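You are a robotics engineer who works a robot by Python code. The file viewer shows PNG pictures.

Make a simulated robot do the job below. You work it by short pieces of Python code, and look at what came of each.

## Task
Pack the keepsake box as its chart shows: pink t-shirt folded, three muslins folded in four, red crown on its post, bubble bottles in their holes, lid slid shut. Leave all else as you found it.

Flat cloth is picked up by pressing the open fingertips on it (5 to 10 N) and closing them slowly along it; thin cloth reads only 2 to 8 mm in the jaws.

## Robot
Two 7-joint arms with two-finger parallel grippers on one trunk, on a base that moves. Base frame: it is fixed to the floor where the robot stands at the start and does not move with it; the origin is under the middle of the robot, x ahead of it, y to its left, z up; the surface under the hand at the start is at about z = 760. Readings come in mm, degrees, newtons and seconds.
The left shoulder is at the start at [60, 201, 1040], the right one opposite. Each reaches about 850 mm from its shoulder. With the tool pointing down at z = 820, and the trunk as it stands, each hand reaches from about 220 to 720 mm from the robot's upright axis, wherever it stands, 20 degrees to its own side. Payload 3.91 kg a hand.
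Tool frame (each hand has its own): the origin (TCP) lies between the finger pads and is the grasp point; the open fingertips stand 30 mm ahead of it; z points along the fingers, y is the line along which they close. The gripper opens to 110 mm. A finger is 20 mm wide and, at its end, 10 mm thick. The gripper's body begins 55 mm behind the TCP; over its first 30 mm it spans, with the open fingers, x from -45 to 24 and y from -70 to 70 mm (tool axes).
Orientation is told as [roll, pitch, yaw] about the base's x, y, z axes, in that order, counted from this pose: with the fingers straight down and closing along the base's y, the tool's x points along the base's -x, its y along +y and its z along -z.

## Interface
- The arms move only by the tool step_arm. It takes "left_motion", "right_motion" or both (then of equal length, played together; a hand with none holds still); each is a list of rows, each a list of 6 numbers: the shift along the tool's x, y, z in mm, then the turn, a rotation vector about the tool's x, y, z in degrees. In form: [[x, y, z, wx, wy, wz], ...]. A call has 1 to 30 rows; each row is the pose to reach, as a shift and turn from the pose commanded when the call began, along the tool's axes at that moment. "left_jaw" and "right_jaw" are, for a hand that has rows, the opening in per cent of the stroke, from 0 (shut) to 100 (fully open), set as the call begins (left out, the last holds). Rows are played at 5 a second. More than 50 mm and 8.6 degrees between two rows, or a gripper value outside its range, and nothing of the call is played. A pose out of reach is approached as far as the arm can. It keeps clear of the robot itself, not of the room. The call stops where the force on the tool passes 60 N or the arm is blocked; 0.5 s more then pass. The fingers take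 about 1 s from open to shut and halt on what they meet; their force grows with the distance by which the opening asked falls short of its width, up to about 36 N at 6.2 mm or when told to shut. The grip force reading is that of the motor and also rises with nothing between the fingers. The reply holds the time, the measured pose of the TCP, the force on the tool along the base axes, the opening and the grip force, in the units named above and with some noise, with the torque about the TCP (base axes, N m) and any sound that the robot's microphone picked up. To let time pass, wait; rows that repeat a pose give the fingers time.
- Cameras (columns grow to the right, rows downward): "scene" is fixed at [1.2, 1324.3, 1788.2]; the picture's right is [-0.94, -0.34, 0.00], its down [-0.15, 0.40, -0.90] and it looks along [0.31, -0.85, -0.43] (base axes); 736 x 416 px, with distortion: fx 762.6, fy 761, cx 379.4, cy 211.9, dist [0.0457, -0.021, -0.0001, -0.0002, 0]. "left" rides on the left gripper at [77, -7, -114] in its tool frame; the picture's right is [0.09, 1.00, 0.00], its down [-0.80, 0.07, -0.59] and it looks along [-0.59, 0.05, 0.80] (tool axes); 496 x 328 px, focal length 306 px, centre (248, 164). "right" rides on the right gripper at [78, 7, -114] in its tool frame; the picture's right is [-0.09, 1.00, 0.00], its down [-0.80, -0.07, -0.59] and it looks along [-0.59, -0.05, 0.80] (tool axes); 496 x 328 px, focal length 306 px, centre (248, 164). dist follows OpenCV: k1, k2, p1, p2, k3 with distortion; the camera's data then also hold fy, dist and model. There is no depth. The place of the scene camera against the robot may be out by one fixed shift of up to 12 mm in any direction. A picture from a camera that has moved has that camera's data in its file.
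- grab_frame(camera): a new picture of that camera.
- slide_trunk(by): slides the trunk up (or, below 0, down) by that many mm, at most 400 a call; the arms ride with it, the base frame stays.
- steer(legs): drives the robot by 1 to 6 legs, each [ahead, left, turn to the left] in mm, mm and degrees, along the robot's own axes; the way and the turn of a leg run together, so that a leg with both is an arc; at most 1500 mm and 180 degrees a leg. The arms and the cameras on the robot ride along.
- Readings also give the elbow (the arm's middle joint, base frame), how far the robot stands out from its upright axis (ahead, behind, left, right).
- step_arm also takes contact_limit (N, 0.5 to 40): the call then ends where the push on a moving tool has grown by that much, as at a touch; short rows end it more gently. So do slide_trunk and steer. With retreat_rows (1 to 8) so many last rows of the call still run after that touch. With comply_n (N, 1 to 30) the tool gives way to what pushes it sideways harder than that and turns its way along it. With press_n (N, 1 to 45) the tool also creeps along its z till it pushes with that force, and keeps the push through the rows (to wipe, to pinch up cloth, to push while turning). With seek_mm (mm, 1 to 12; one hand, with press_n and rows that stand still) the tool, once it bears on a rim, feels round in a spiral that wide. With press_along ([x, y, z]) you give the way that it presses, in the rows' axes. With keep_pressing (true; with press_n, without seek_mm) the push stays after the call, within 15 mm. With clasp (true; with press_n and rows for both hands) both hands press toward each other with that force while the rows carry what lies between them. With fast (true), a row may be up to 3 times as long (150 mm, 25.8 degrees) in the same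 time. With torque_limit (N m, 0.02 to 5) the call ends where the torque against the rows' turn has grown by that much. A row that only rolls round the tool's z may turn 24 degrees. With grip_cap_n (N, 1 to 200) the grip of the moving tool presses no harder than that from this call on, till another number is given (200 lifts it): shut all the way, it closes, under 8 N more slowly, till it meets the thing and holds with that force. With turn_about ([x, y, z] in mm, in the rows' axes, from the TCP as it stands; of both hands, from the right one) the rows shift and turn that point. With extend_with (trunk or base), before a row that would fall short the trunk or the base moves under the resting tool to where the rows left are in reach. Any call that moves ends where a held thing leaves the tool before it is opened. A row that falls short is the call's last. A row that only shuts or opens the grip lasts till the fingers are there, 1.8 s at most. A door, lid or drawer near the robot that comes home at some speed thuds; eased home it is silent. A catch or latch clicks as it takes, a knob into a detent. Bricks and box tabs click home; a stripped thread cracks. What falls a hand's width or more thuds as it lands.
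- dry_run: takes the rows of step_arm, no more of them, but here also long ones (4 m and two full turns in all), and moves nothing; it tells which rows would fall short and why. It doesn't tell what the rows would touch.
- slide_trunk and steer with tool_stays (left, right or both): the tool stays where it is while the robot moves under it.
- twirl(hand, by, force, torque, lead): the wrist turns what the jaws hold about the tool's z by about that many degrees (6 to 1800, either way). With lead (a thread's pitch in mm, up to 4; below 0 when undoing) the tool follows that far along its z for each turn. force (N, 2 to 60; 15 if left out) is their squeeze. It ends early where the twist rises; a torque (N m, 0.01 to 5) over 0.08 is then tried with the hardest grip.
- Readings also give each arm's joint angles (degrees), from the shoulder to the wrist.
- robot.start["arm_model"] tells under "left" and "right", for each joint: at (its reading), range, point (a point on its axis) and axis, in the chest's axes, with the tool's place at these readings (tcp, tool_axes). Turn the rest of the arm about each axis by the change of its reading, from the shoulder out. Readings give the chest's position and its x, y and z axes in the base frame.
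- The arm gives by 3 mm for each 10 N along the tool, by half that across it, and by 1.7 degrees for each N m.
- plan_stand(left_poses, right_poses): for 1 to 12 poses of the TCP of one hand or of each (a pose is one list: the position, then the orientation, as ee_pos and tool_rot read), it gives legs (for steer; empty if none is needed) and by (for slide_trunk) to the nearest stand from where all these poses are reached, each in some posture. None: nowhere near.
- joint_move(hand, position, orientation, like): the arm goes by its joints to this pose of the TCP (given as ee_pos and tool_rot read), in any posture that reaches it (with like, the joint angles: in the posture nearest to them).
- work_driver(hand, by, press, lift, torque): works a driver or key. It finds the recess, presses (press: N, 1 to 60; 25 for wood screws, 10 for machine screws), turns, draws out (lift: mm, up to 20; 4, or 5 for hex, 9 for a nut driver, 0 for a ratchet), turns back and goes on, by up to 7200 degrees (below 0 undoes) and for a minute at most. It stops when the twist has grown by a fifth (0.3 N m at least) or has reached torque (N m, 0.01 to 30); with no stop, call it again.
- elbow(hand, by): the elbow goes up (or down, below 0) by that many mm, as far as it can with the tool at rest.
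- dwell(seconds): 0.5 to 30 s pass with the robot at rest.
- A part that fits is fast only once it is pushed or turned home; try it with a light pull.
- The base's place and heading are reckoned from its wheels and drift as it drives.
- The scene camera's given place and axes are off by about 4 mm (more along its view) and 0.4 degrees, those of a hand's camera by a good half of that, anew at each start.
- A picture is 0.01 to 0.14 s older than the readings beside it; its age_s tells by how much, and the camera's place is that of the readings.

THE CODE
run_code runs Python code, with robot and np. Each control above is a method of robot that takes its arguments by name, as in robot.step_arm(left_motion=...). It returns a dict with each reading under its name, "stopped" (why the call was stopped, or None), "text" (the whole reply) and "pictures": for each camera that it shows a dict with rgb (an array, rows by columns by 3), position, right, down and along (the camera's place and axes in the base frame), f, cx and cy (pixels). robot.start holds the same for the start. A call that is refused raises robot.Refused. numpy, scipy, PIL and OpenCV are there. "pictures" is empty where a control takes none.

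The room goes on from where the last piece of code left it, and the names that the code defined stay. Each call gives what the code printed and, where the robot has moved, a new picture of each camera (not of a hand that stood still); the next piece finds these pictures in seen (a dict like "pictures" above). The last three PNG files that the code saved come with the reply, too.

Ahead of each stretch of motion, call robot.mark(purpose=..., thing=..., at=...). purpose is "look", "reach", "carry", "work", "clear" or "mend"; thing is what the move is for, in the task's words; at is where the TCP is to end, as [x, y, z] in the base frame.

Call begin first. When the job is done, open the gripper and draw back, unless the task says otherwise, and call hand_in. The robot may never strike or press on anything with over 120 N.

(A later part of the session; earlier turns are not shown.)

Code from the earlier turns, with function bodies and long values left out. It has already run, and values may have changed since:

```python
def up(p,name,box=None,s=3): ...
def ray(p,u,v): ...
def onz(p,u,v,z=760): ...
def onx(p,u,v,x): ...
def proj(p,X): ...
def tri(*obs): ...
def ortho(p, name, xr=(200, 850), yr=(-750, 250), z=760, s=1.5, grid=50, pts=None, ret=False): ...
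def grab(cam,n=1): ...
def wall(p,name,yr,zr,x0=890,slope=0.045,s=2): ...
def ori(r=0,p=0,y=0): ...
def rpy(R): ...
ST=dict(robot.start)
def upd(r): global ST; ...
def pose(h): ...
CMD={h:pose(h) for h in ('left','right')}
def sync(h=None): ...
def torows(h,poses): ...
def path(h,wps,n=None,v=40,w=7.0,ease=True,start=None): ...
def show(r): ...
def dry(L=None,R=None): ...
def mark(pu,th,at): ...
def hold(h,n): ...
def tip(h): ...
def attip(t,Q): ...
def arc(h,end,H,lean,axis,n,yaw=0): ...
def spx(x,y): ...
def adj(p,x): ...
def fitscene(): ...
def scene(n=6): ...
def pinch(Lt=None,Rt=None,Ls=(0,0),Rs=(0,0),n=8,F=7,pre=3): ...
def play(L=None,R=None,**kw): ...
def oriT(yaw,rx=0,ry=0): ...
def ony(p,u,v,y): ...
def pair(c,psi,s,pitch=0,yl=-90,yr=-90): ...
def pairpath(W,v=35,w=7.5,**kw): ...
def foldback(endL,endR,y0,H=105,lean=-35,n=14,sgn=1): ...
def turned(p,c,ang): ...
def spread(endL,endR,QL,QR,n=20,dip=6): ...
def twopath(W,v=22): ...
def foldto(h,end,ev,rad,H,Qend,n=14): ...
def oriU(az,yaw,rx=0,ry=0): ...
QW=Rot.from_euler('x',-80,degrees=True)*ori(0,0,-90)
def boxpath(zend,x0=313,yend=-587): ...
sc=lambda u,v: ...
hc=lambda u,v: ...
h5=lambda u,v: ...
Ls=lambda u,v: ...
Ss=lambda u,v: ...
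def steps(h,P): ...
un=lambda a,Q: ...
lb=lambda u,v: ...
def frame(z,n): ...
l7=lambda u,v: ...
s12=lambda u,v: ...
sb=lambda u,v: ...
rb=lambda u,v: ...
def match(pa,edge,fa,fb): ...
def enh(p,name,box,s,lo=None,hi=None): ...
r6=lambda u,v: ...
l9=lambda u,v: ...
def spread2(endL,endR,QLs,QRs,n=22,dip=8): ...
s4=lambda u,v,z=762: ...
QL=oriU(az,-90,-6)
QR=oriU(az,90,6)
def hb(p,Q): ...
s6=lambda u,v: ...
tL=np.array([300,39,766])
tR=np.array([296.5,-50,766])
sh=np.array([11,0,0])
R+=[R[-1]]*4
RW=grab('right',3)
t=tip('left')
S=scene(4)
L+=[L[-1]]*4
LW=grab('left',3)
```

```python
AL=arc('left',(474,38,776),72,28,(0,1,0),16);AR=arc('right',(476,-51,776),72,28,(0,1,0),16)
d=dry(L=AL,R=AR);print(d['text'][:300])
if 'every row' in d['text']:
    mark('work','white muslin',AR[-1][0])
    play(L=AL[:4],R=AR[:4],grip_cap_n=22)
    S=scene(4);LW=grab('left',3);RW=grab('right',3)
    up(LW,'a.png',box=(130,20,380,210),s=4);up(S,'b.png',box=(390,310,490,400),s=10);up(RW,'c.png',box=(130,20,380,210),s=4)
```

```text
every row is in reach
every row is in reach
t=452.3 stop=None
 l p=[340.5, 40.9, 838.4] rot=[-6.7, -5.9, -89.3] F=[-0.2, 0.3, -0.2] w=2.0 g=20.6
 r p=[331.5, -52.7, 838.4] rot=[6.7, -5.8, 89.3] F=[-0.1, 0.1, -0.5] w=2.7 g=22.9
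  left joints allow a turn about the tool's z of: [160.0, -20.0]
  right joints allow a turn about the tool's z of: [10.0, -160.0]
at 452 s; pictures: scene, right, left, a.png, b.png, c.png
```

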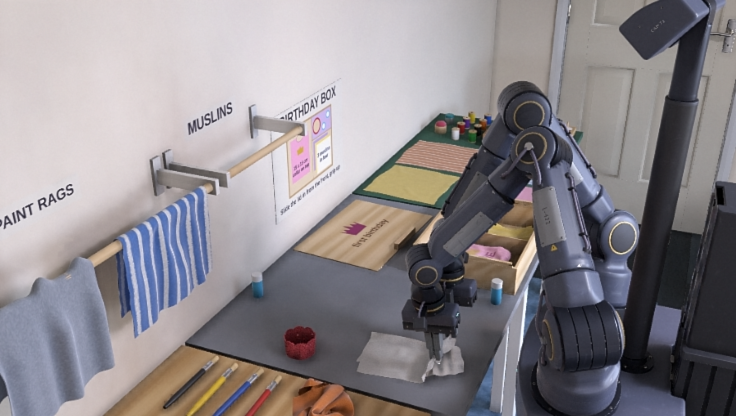

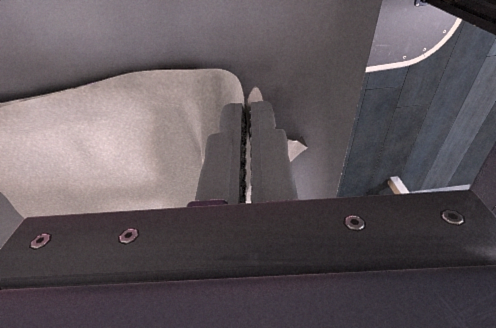

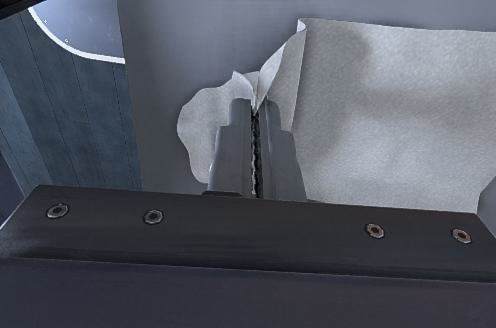

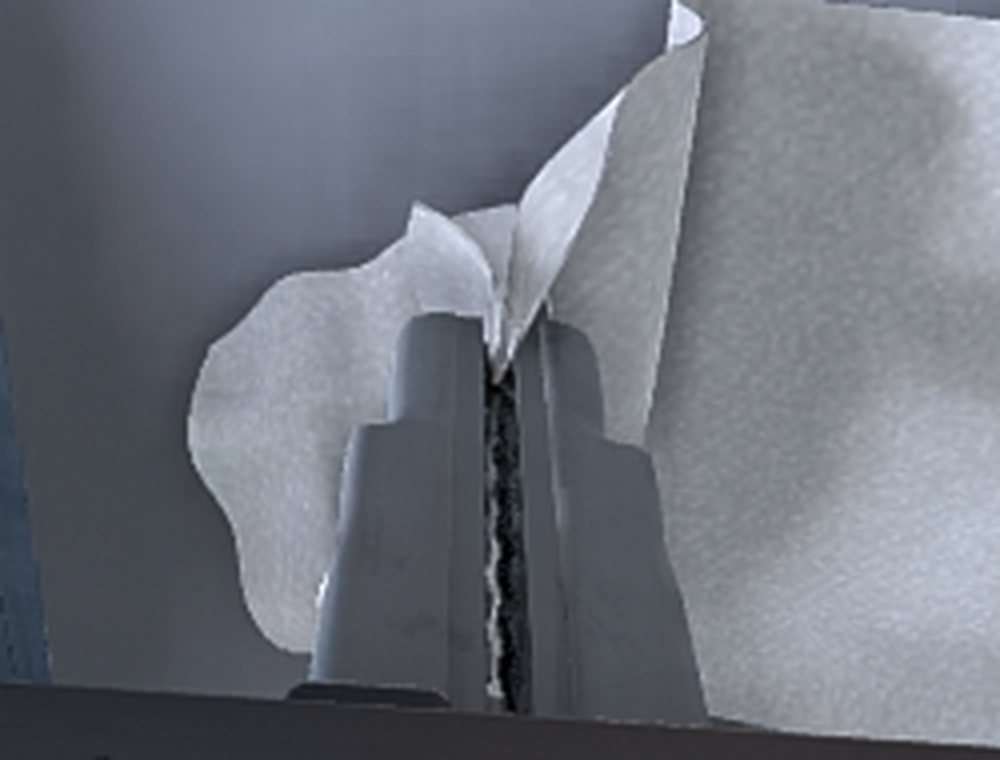

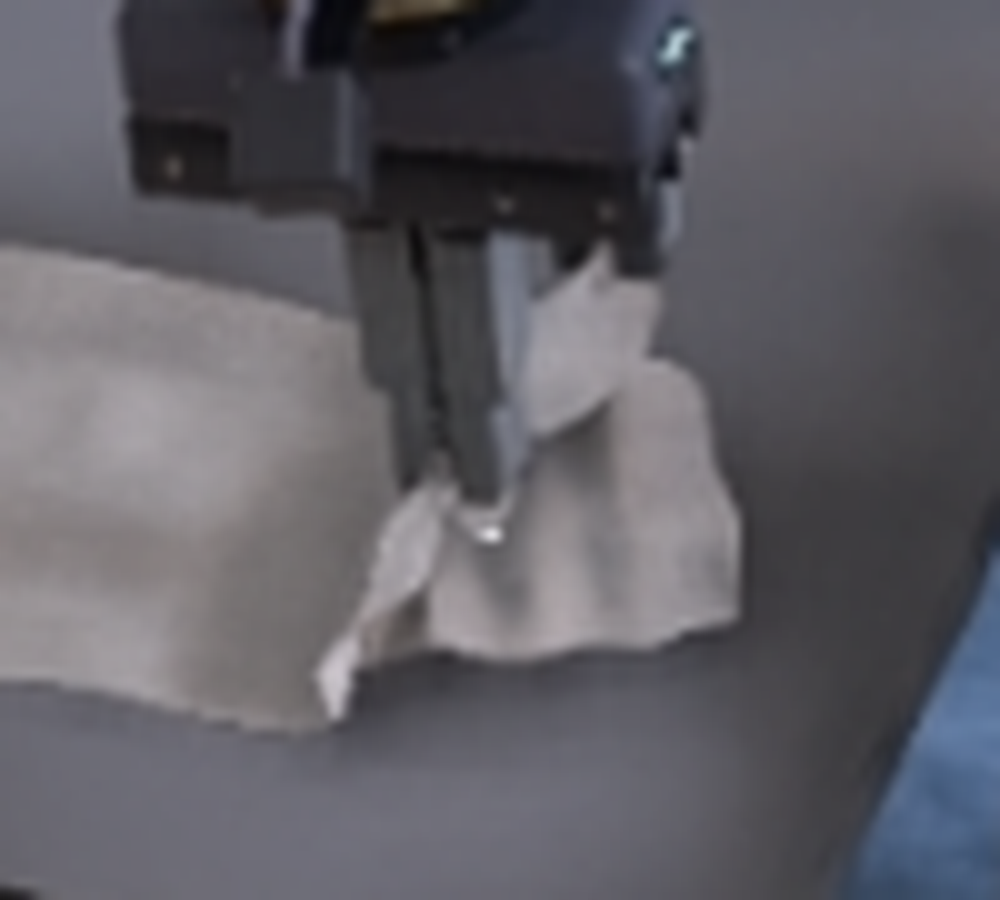

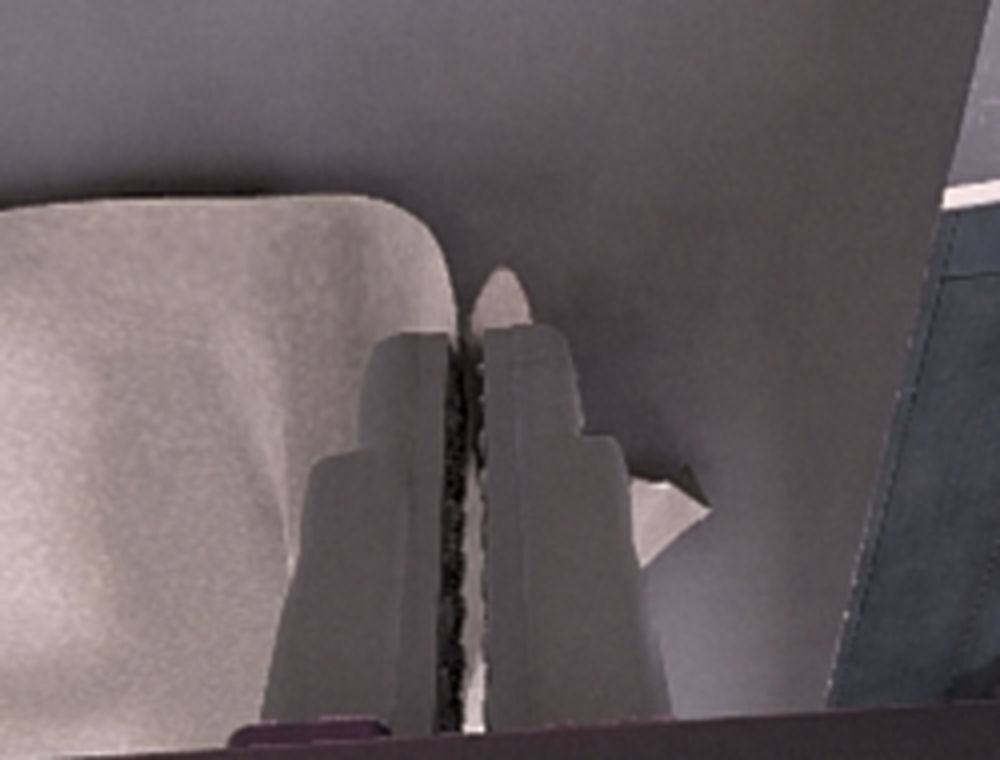

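```python
play(L=AL[4:],R=AR[4:])
S=scene(4);LW=grab('left',3);RW=grab('right',3)
up(LW,'a.png',s=2);up(S,'b.png',box=(330,290,465,390),s=8);up(RW,'c.png',s=2)
```

```text
t=455.2 stop=None
 l p=[487.5, 40.9, 803.2] rot=[-28.1, -5.6, -87.2] F=[-0.1, 0.0, 0.1] w=2.0 g=21.1
 r p=[489.1, -53.8, 802.0] rot=[28.2, -5.1, 87.4] F=[-0.2, -0.2, -0.3] w=2.7 g=22.7
  left joints allow a turn about the tool's z of: [160.0, -100.0]
  right joints allow a turn about the tool's z of: [60.0, -120.0]
at 455 s; pictures: scene, right, left, a.png, b.png, c.png
```

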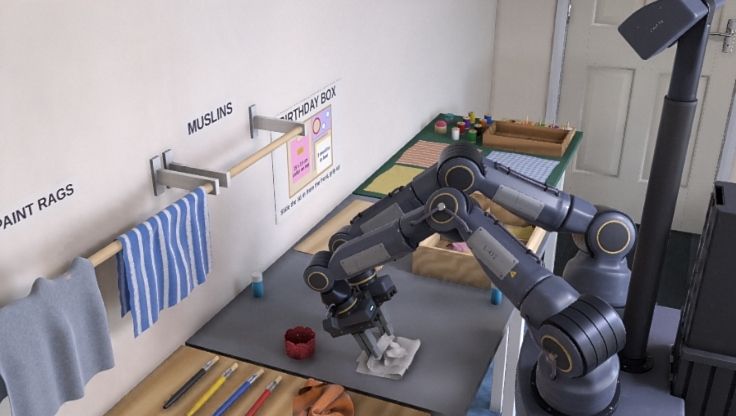

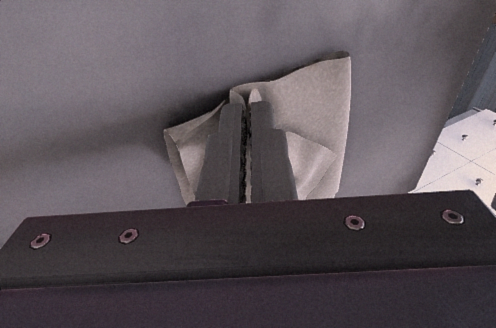

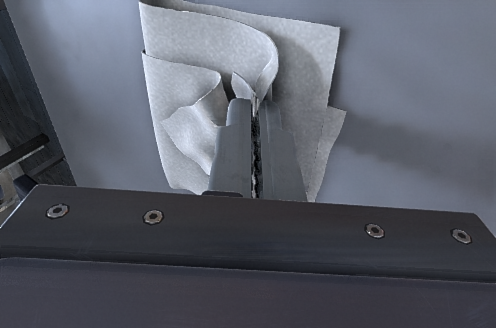

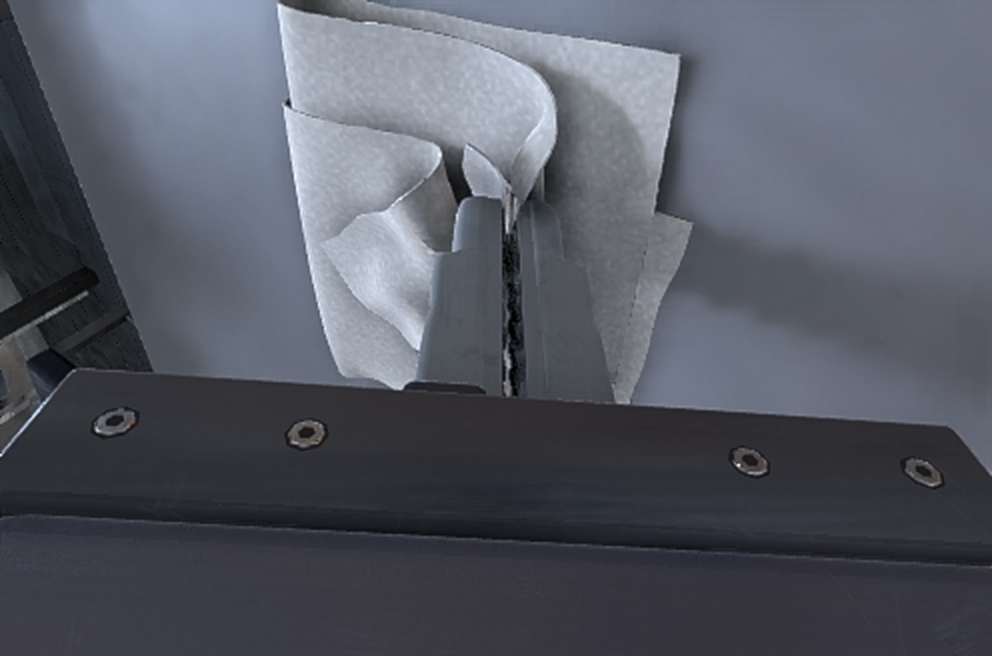

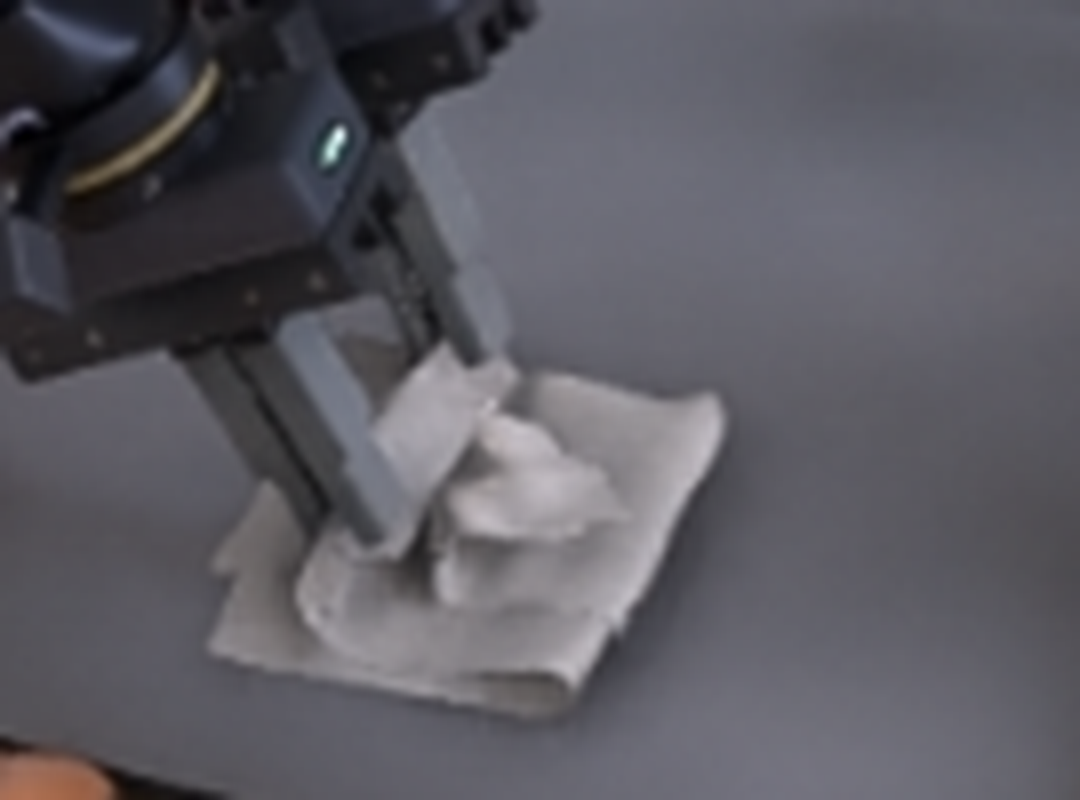

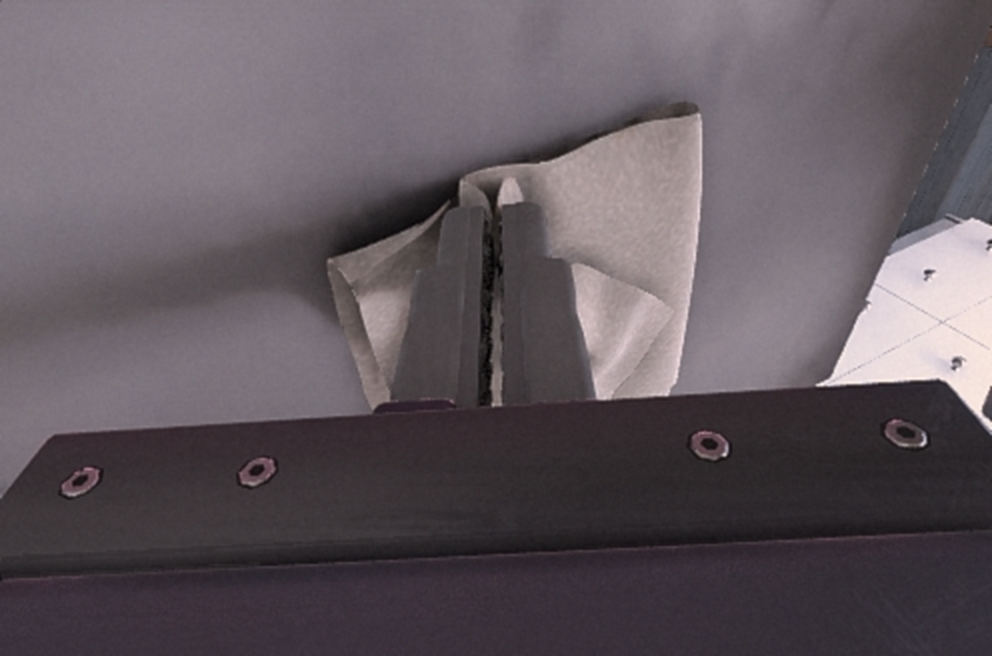

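```python
sb=lambda u,v:(S,u/8+330-.44,v/8+290-.44);l2=lambda u,v:(LW,u/2-.25,v/2-.25);r2=lambda u,v:(RW,u/2-.25,v/2-.25)
print('inner fold end',tri(l2(277,5),sb(577,690)),'outer fold end',tri(l2(285,103),sb(622,628)))
print('far top corner',tri(l2(681,55),sb(208,650)),'far low corner',tri(l2(693,222),sb(210,570)))
print('fold R',tri(r2(701,110),sb(724,405)),'far R',onz(*r2(328,260),765))
print('flap',tri(l2(323,243),r2(672,310)))
ortho(S,'a.png',xr=(370,560),yr=(-100,120),z=764,s=4,grid=20)
```

```text
inner fold end (array([399. ,  79.2, 769.4]), [0.2, 0.2]) outer fold end (array([395.8,  51.4, 769.6]), [1.1, 1.1])
far top corner (array([502.6,  88.2, 761.5]), [1.9, 1.9]) far low corner (array([516.5,  50.1, 757.7]), [1.5, 1.5])
fold R (array([400. , -63.4, 766.9]), [1.4, 1.4]) far R [516.1 -57.3 765. ]
flap (array([405.8,   7.7, 772.2]), [1.1, 1.1])
at 455 s; pictures: a.png
```

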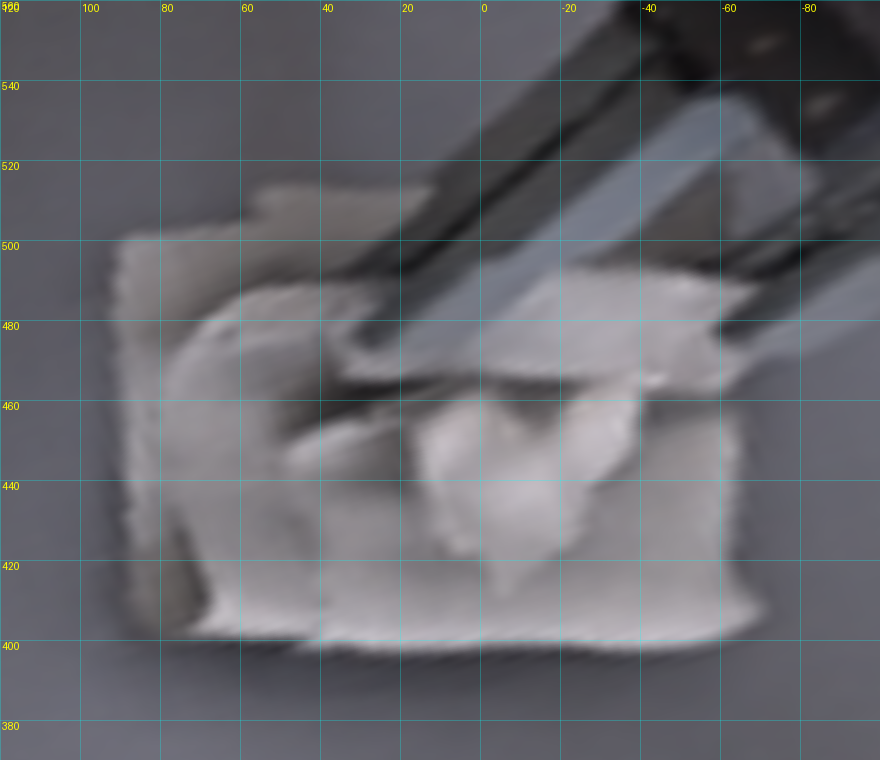

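```python
QL=CMD['left'][1];QR=CMD['right'][1]
mark('mend','white muslin',(470,-60,860))
R=hold('right',2)+path('right',[attip((480,-70,800),un(10,QR)),attip((470,-110,850),oriT(70,4))],n=6)
L=hold('left',3)+path('left',[attip((445,25,800),un(14,QL)),attip((425,15,785),un(24,QL))],n=5)
d=dry(L=L,R=R);print(d['text'][:300],steps('left',L),steps('right',R))
print([round(float(np.min(np.linalg.norm(hb(*a)[:,None]-hb(*b)[None],axis=2)))) for a,b in zip(L,R)])
```

```text
every row is in reach
every row is in reach (np.float64(19.91238053215936), np.float64(6.0000000000000036)) (np.float64(22.577812476201167), np.float64(7.161479583613055))
[17, 17, 25, 37, 37, 36, 37, 39]
at 455 s; pictures: scene
```

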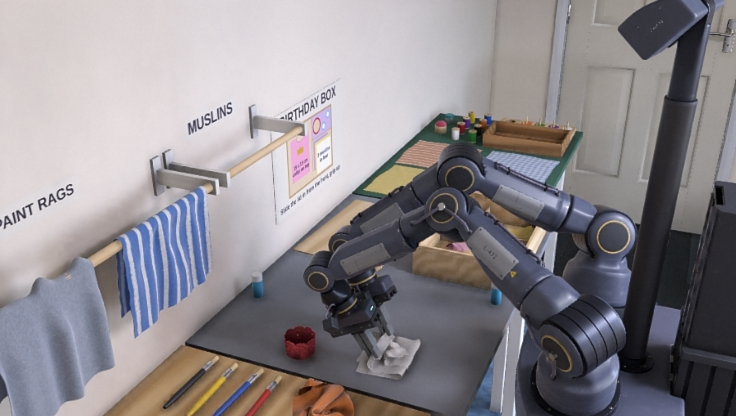

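```python
play(L=L,R=R,rj=31,quiet=True)
QP=oriT(-42)
L=hold('left',2)+path('left',[attip((425,25,840),oriT(-90,-8)),attip((430,170,930),oriT(-90,-35)),attip((440,230,1000),QW)],n=16)
R=path('right',[attip((480,-100,860),oriT(20)),attip((485,20,850),oriT(-25)),attip((481,66,812),QP)],n=18)
d=dry(L=L,R=R);print(d['text'][:300],steps('left',L),steps('right',R))
print([round(float(np.min(np.linalg.norm(hb(*a)[:,None]-hb(*b)[None],axis=2)))) for a,b in zip(L,R)])
S=scene(3);up(S,'b.png',box=(330,290,465,390),s=8)
```

```text
every row is in reach
every row is in reach (np.float64(32.846251695535685), np.float64(5.748094046718735)) (np.float64(23.205889367176283), np.float64(6.597028856393532))
[34, 25, 26, 26, 44, 78, 109, 142, 164, 181, 186, 184, 183, 183, 183, 189, 181, 174]
at 458 s; pictures: scene, right, left, b.png
```

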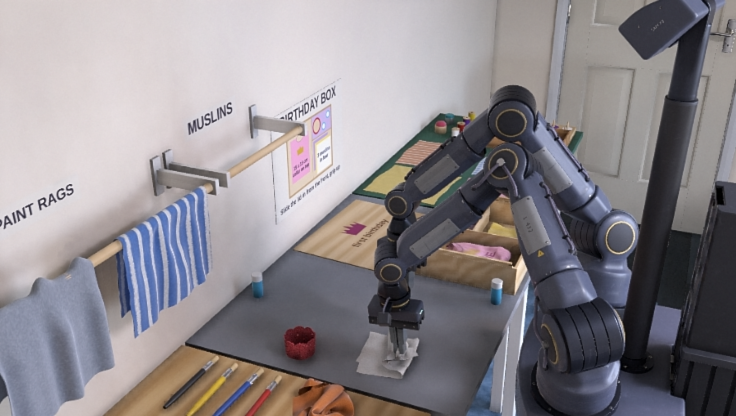

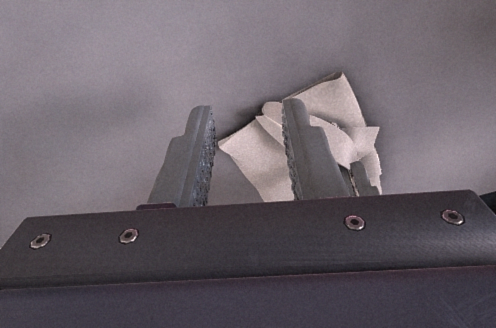

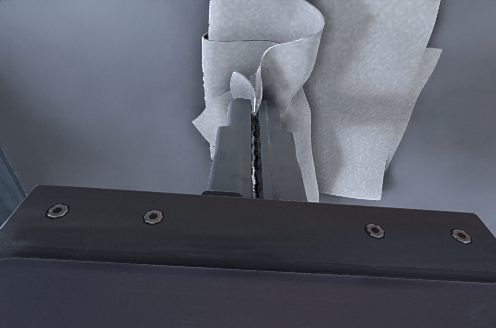

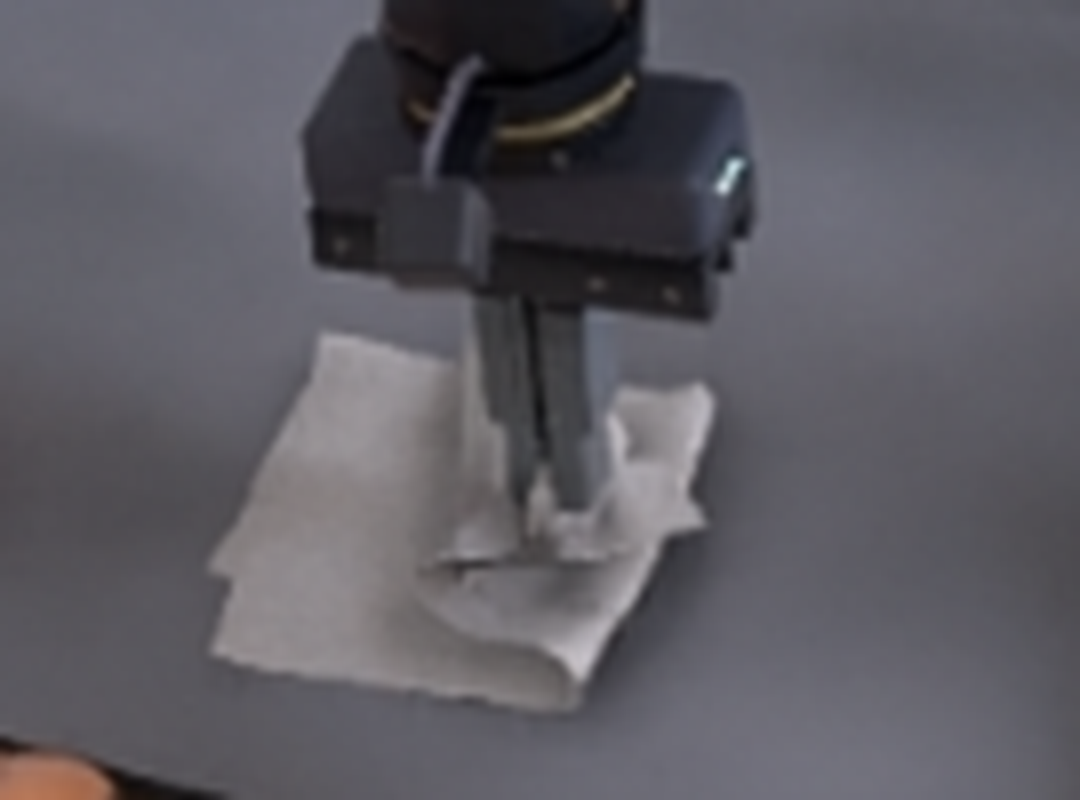

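```python
mark('mend','white muslin corner',R[-1][0])
play(L=L,R=R,lj=22)
S=scene(4);RW=grab('right',4);up(S,'b.png',box=(330,290,465,390),s=8);up(RW,'c.png',s=2)
ortho(RW,'a.png',xr=(380,560),yr=(-60,120),z=762,s=4.5,grid=20)
```

```text
t=462.6 stop=None
 l p=[438.8, 260.4, 1006.1] rot=[2.8, -80.3, -92.8] F=[-0.2, 0.6, 0.5] w=24.1 g=0.0
 r p=[480.9, 67.3, 841.3] rot=[-0.2, 0.2, -42.1] F=[-0.1, 0.0, -0.5] w=33.7 g=0.0
  left joints allow a turn about the tool's z of: [220.0, -140.0]
  right joints allow a turn about the tool's z of: [130.0, -280.0]
at 463 s; pictures: scene, right, left, b.png, c.png, a.png
```

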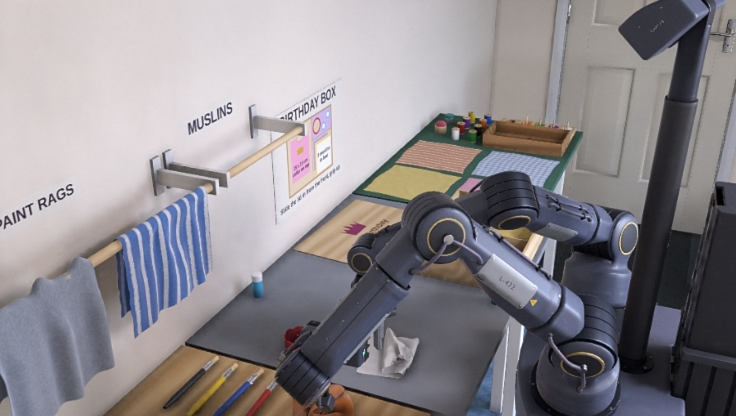

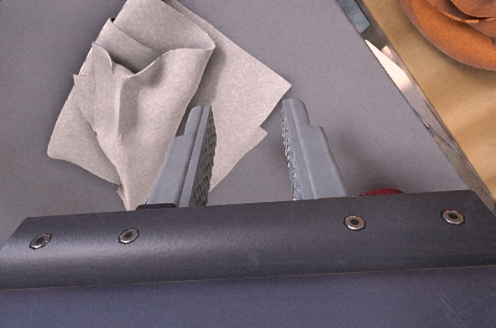

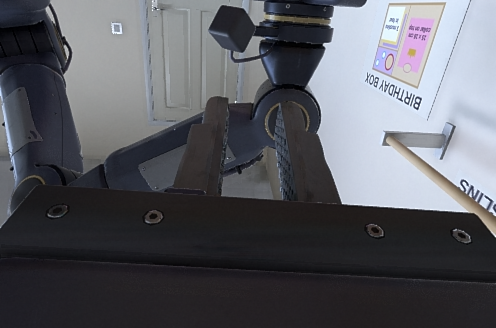

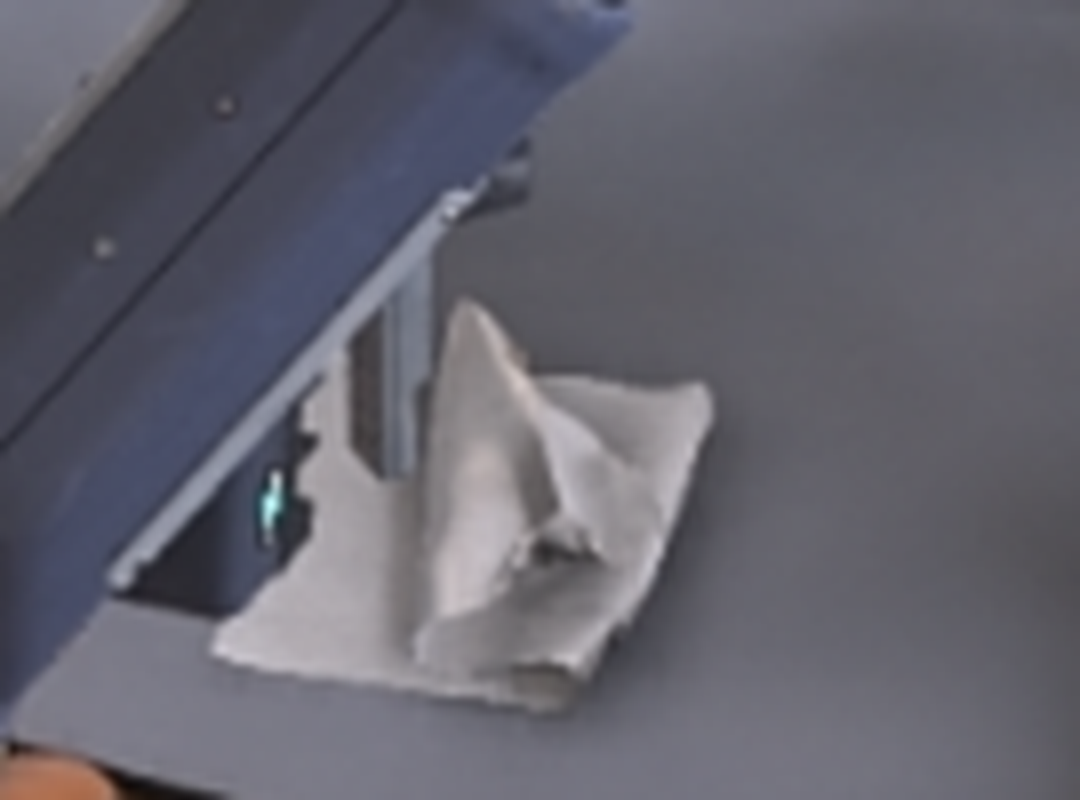

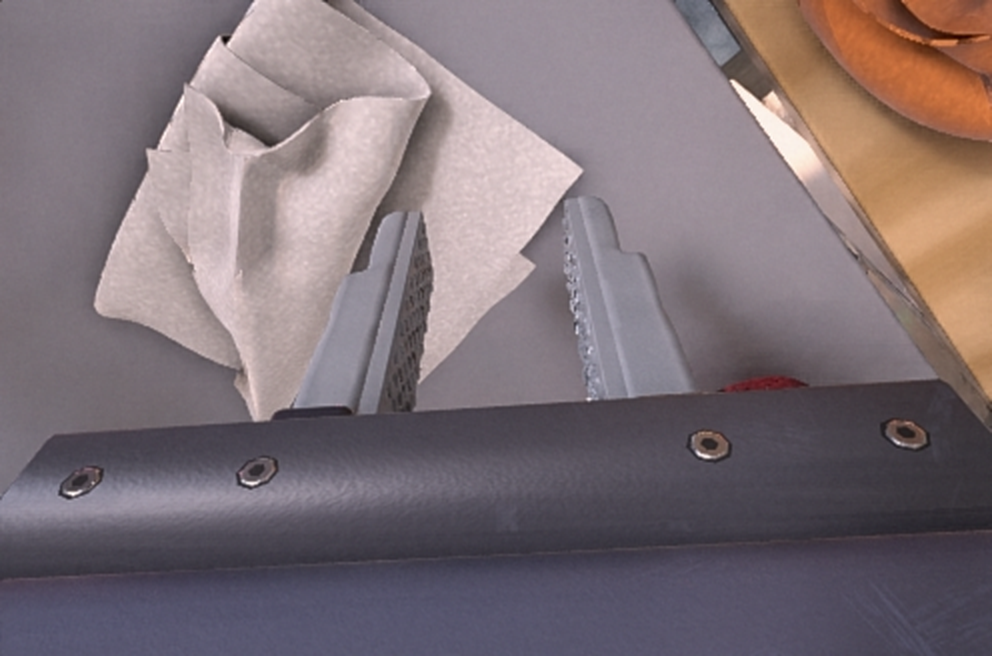

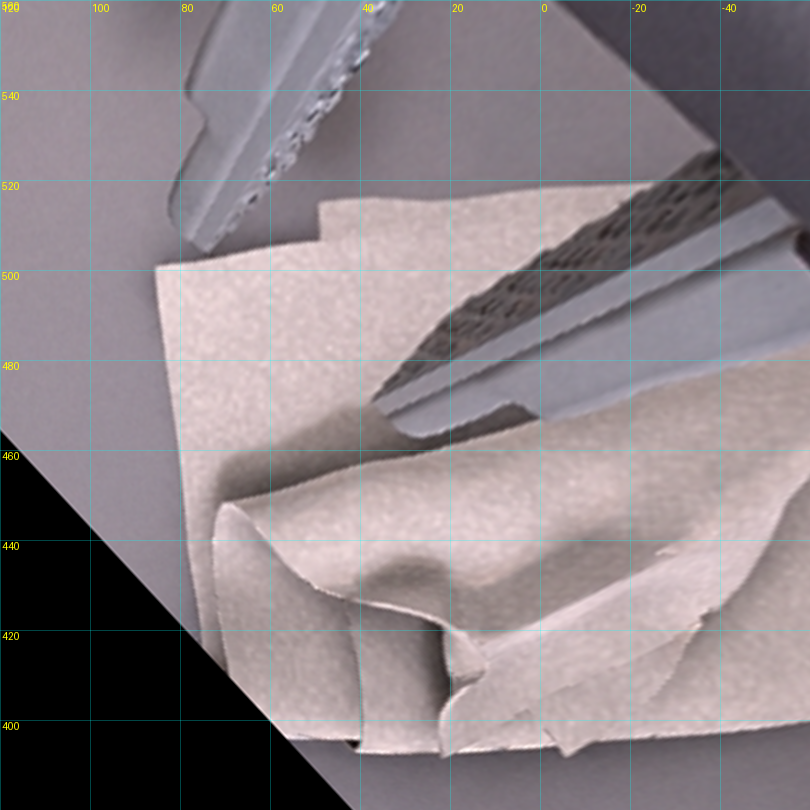

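```python
QP=oriT(-38);dv=np.array([0.6,0.8,0]);c=np.array([501,85.5,0])-26*dv;c[2]=766
mark('mend','white muslin corner',attip(c,QP)[0])
play(R=path('right',[attip(c,QP)],v=16),quiet=True)
play(R=hold('right',4),press_n=9,quiet=True);print(tip('right'),ST['right_contact_force'])
RW=grab('right',3);up(RW,'a.png',box=(130,20,380,210),s=4)
R=path('right',[(CMD['right'][0]-12*dv,None)],n=12,ease=False);R+=[R[-1]]*3
play(R=R,rj=0,press_n=9,grip_cap_n=7)
RW=grab('right',3);up(RW,'c.png',box=(130,20,380,210),s=4)
```

```text
[485.5  64.5 761.2] [-1.7, -1.8, 9.6]
t=468.9 stop=None
 l p=[438.5, 260.5, 1005.9] rot=[2.7, -80.3, -92.6] F=[0.0, 0.6, 0.8] w=24.1 g=0.2
 r p=[479.1, 55.7, 791.4] rot=[0.2, -0.2, -37.9] F=[-1.5, -0.4, 10.9] w=0.0 g=28.1
  left_mean force: [-0.16, 0.24, 0.55]
  right_mean force: [-0.28, 0.08, 8.8]
  right joints allow a turn about the tool's z of: [140.0, -280.0]
at 469 s; pictures: scene, right, a.png, c.png
```

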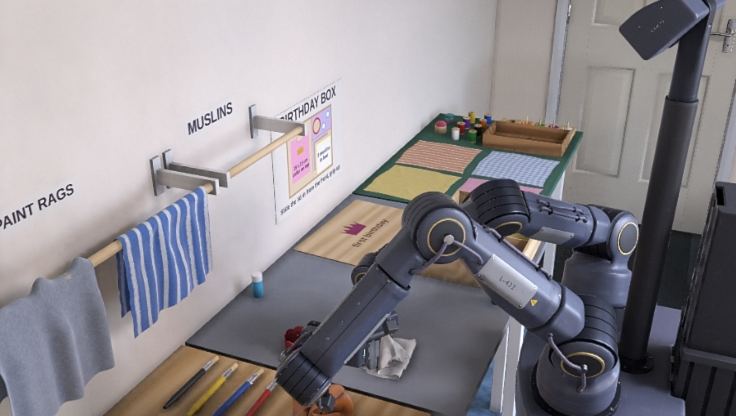

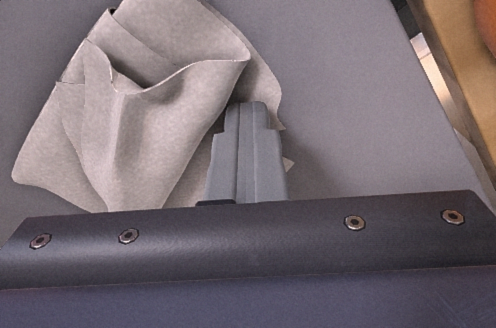

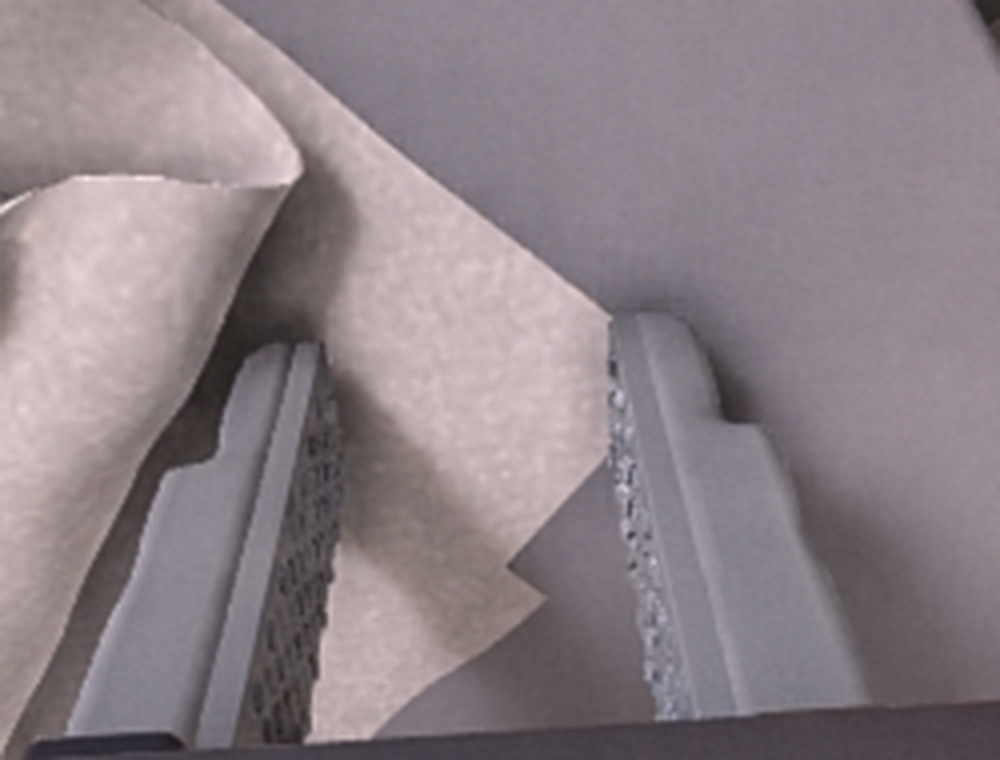

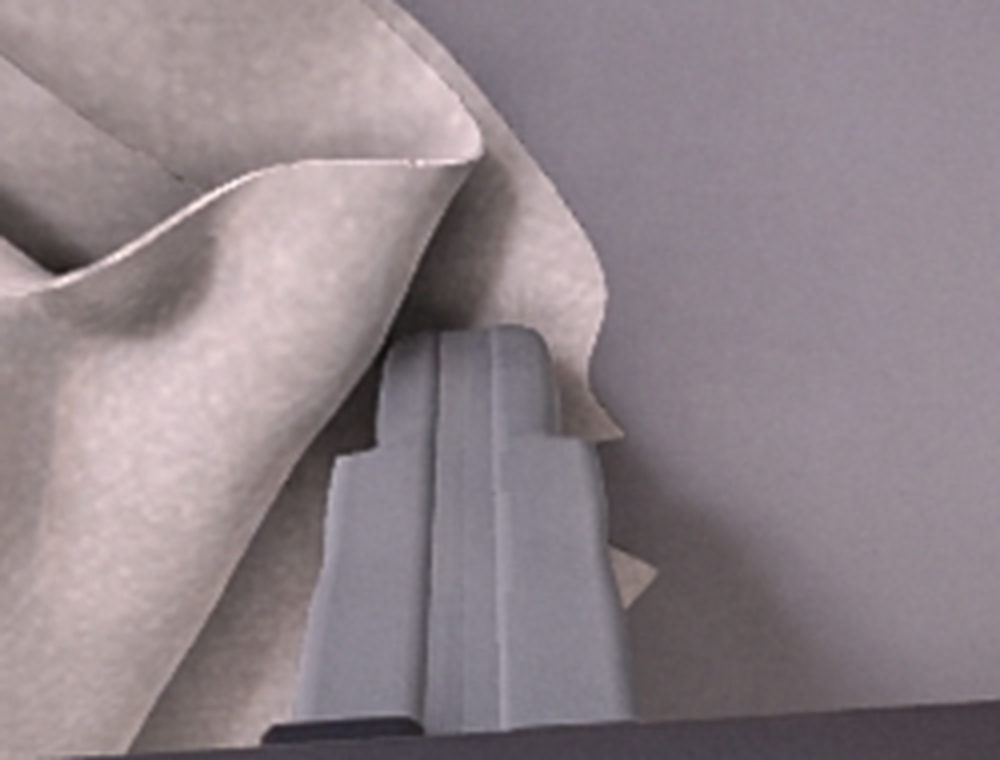

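```python
t=tip('right');c=np.array([t[0],t[1],790])
play(R=path('right',[attip(c,QP)],n=3)+[attip(c,QP)],rj=38,quiet=True)
RW=grab('right',4);up(RW,'c.png',s=2)
ortho(RW,'a.png',xr=(420,540),yr=(0,120),z=762,s=7,grid=10)
```

```text
at 470 s; pictures: scene, right, c.png, a.png
```

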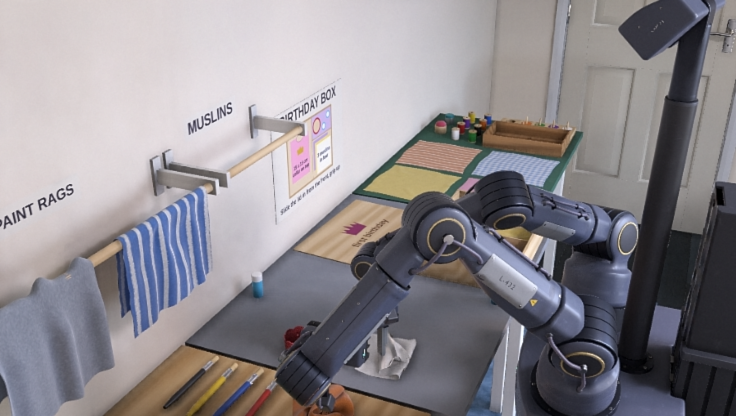

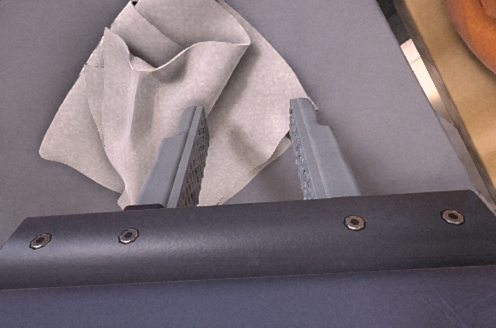

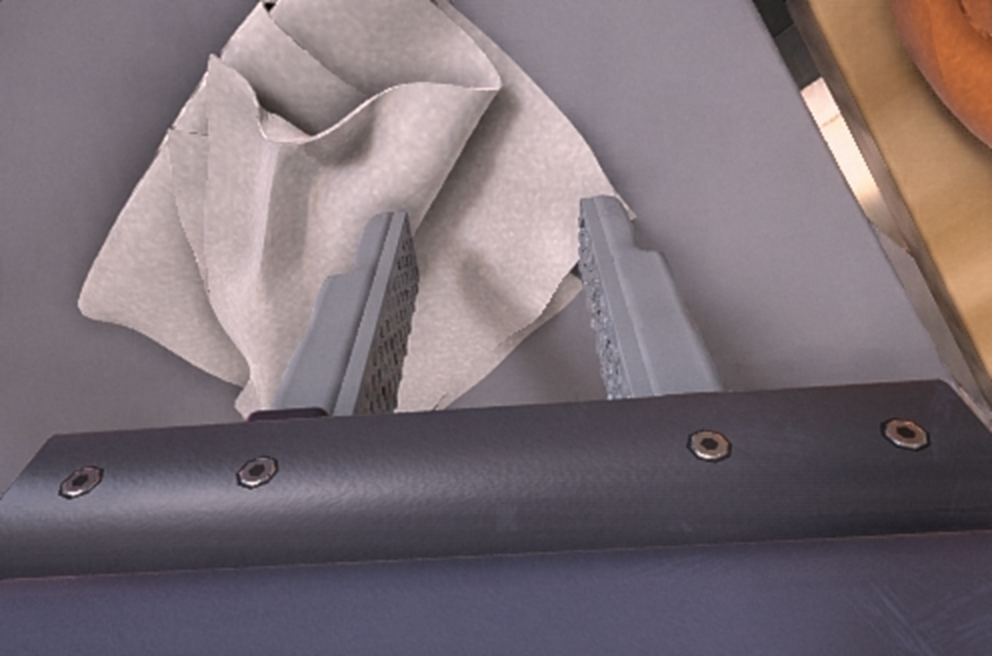

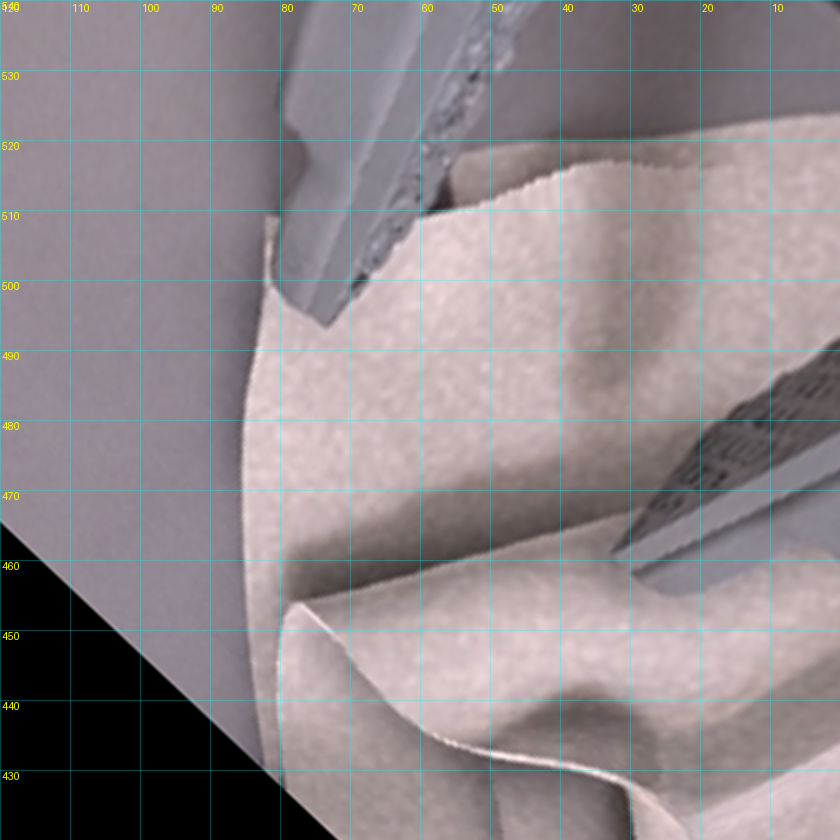

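```python
S=scene(12);RW=grab('right',10)
enh(S,'b.png',(345,320,430,390),12,60,215);up(RW,'c.png',box=(50,0,200,130),s=7);up(RW,'a.png',box=(230,50,340,180),s=8)
```

```text
at 470 s; pictures: b.png, c.png, a.png
```

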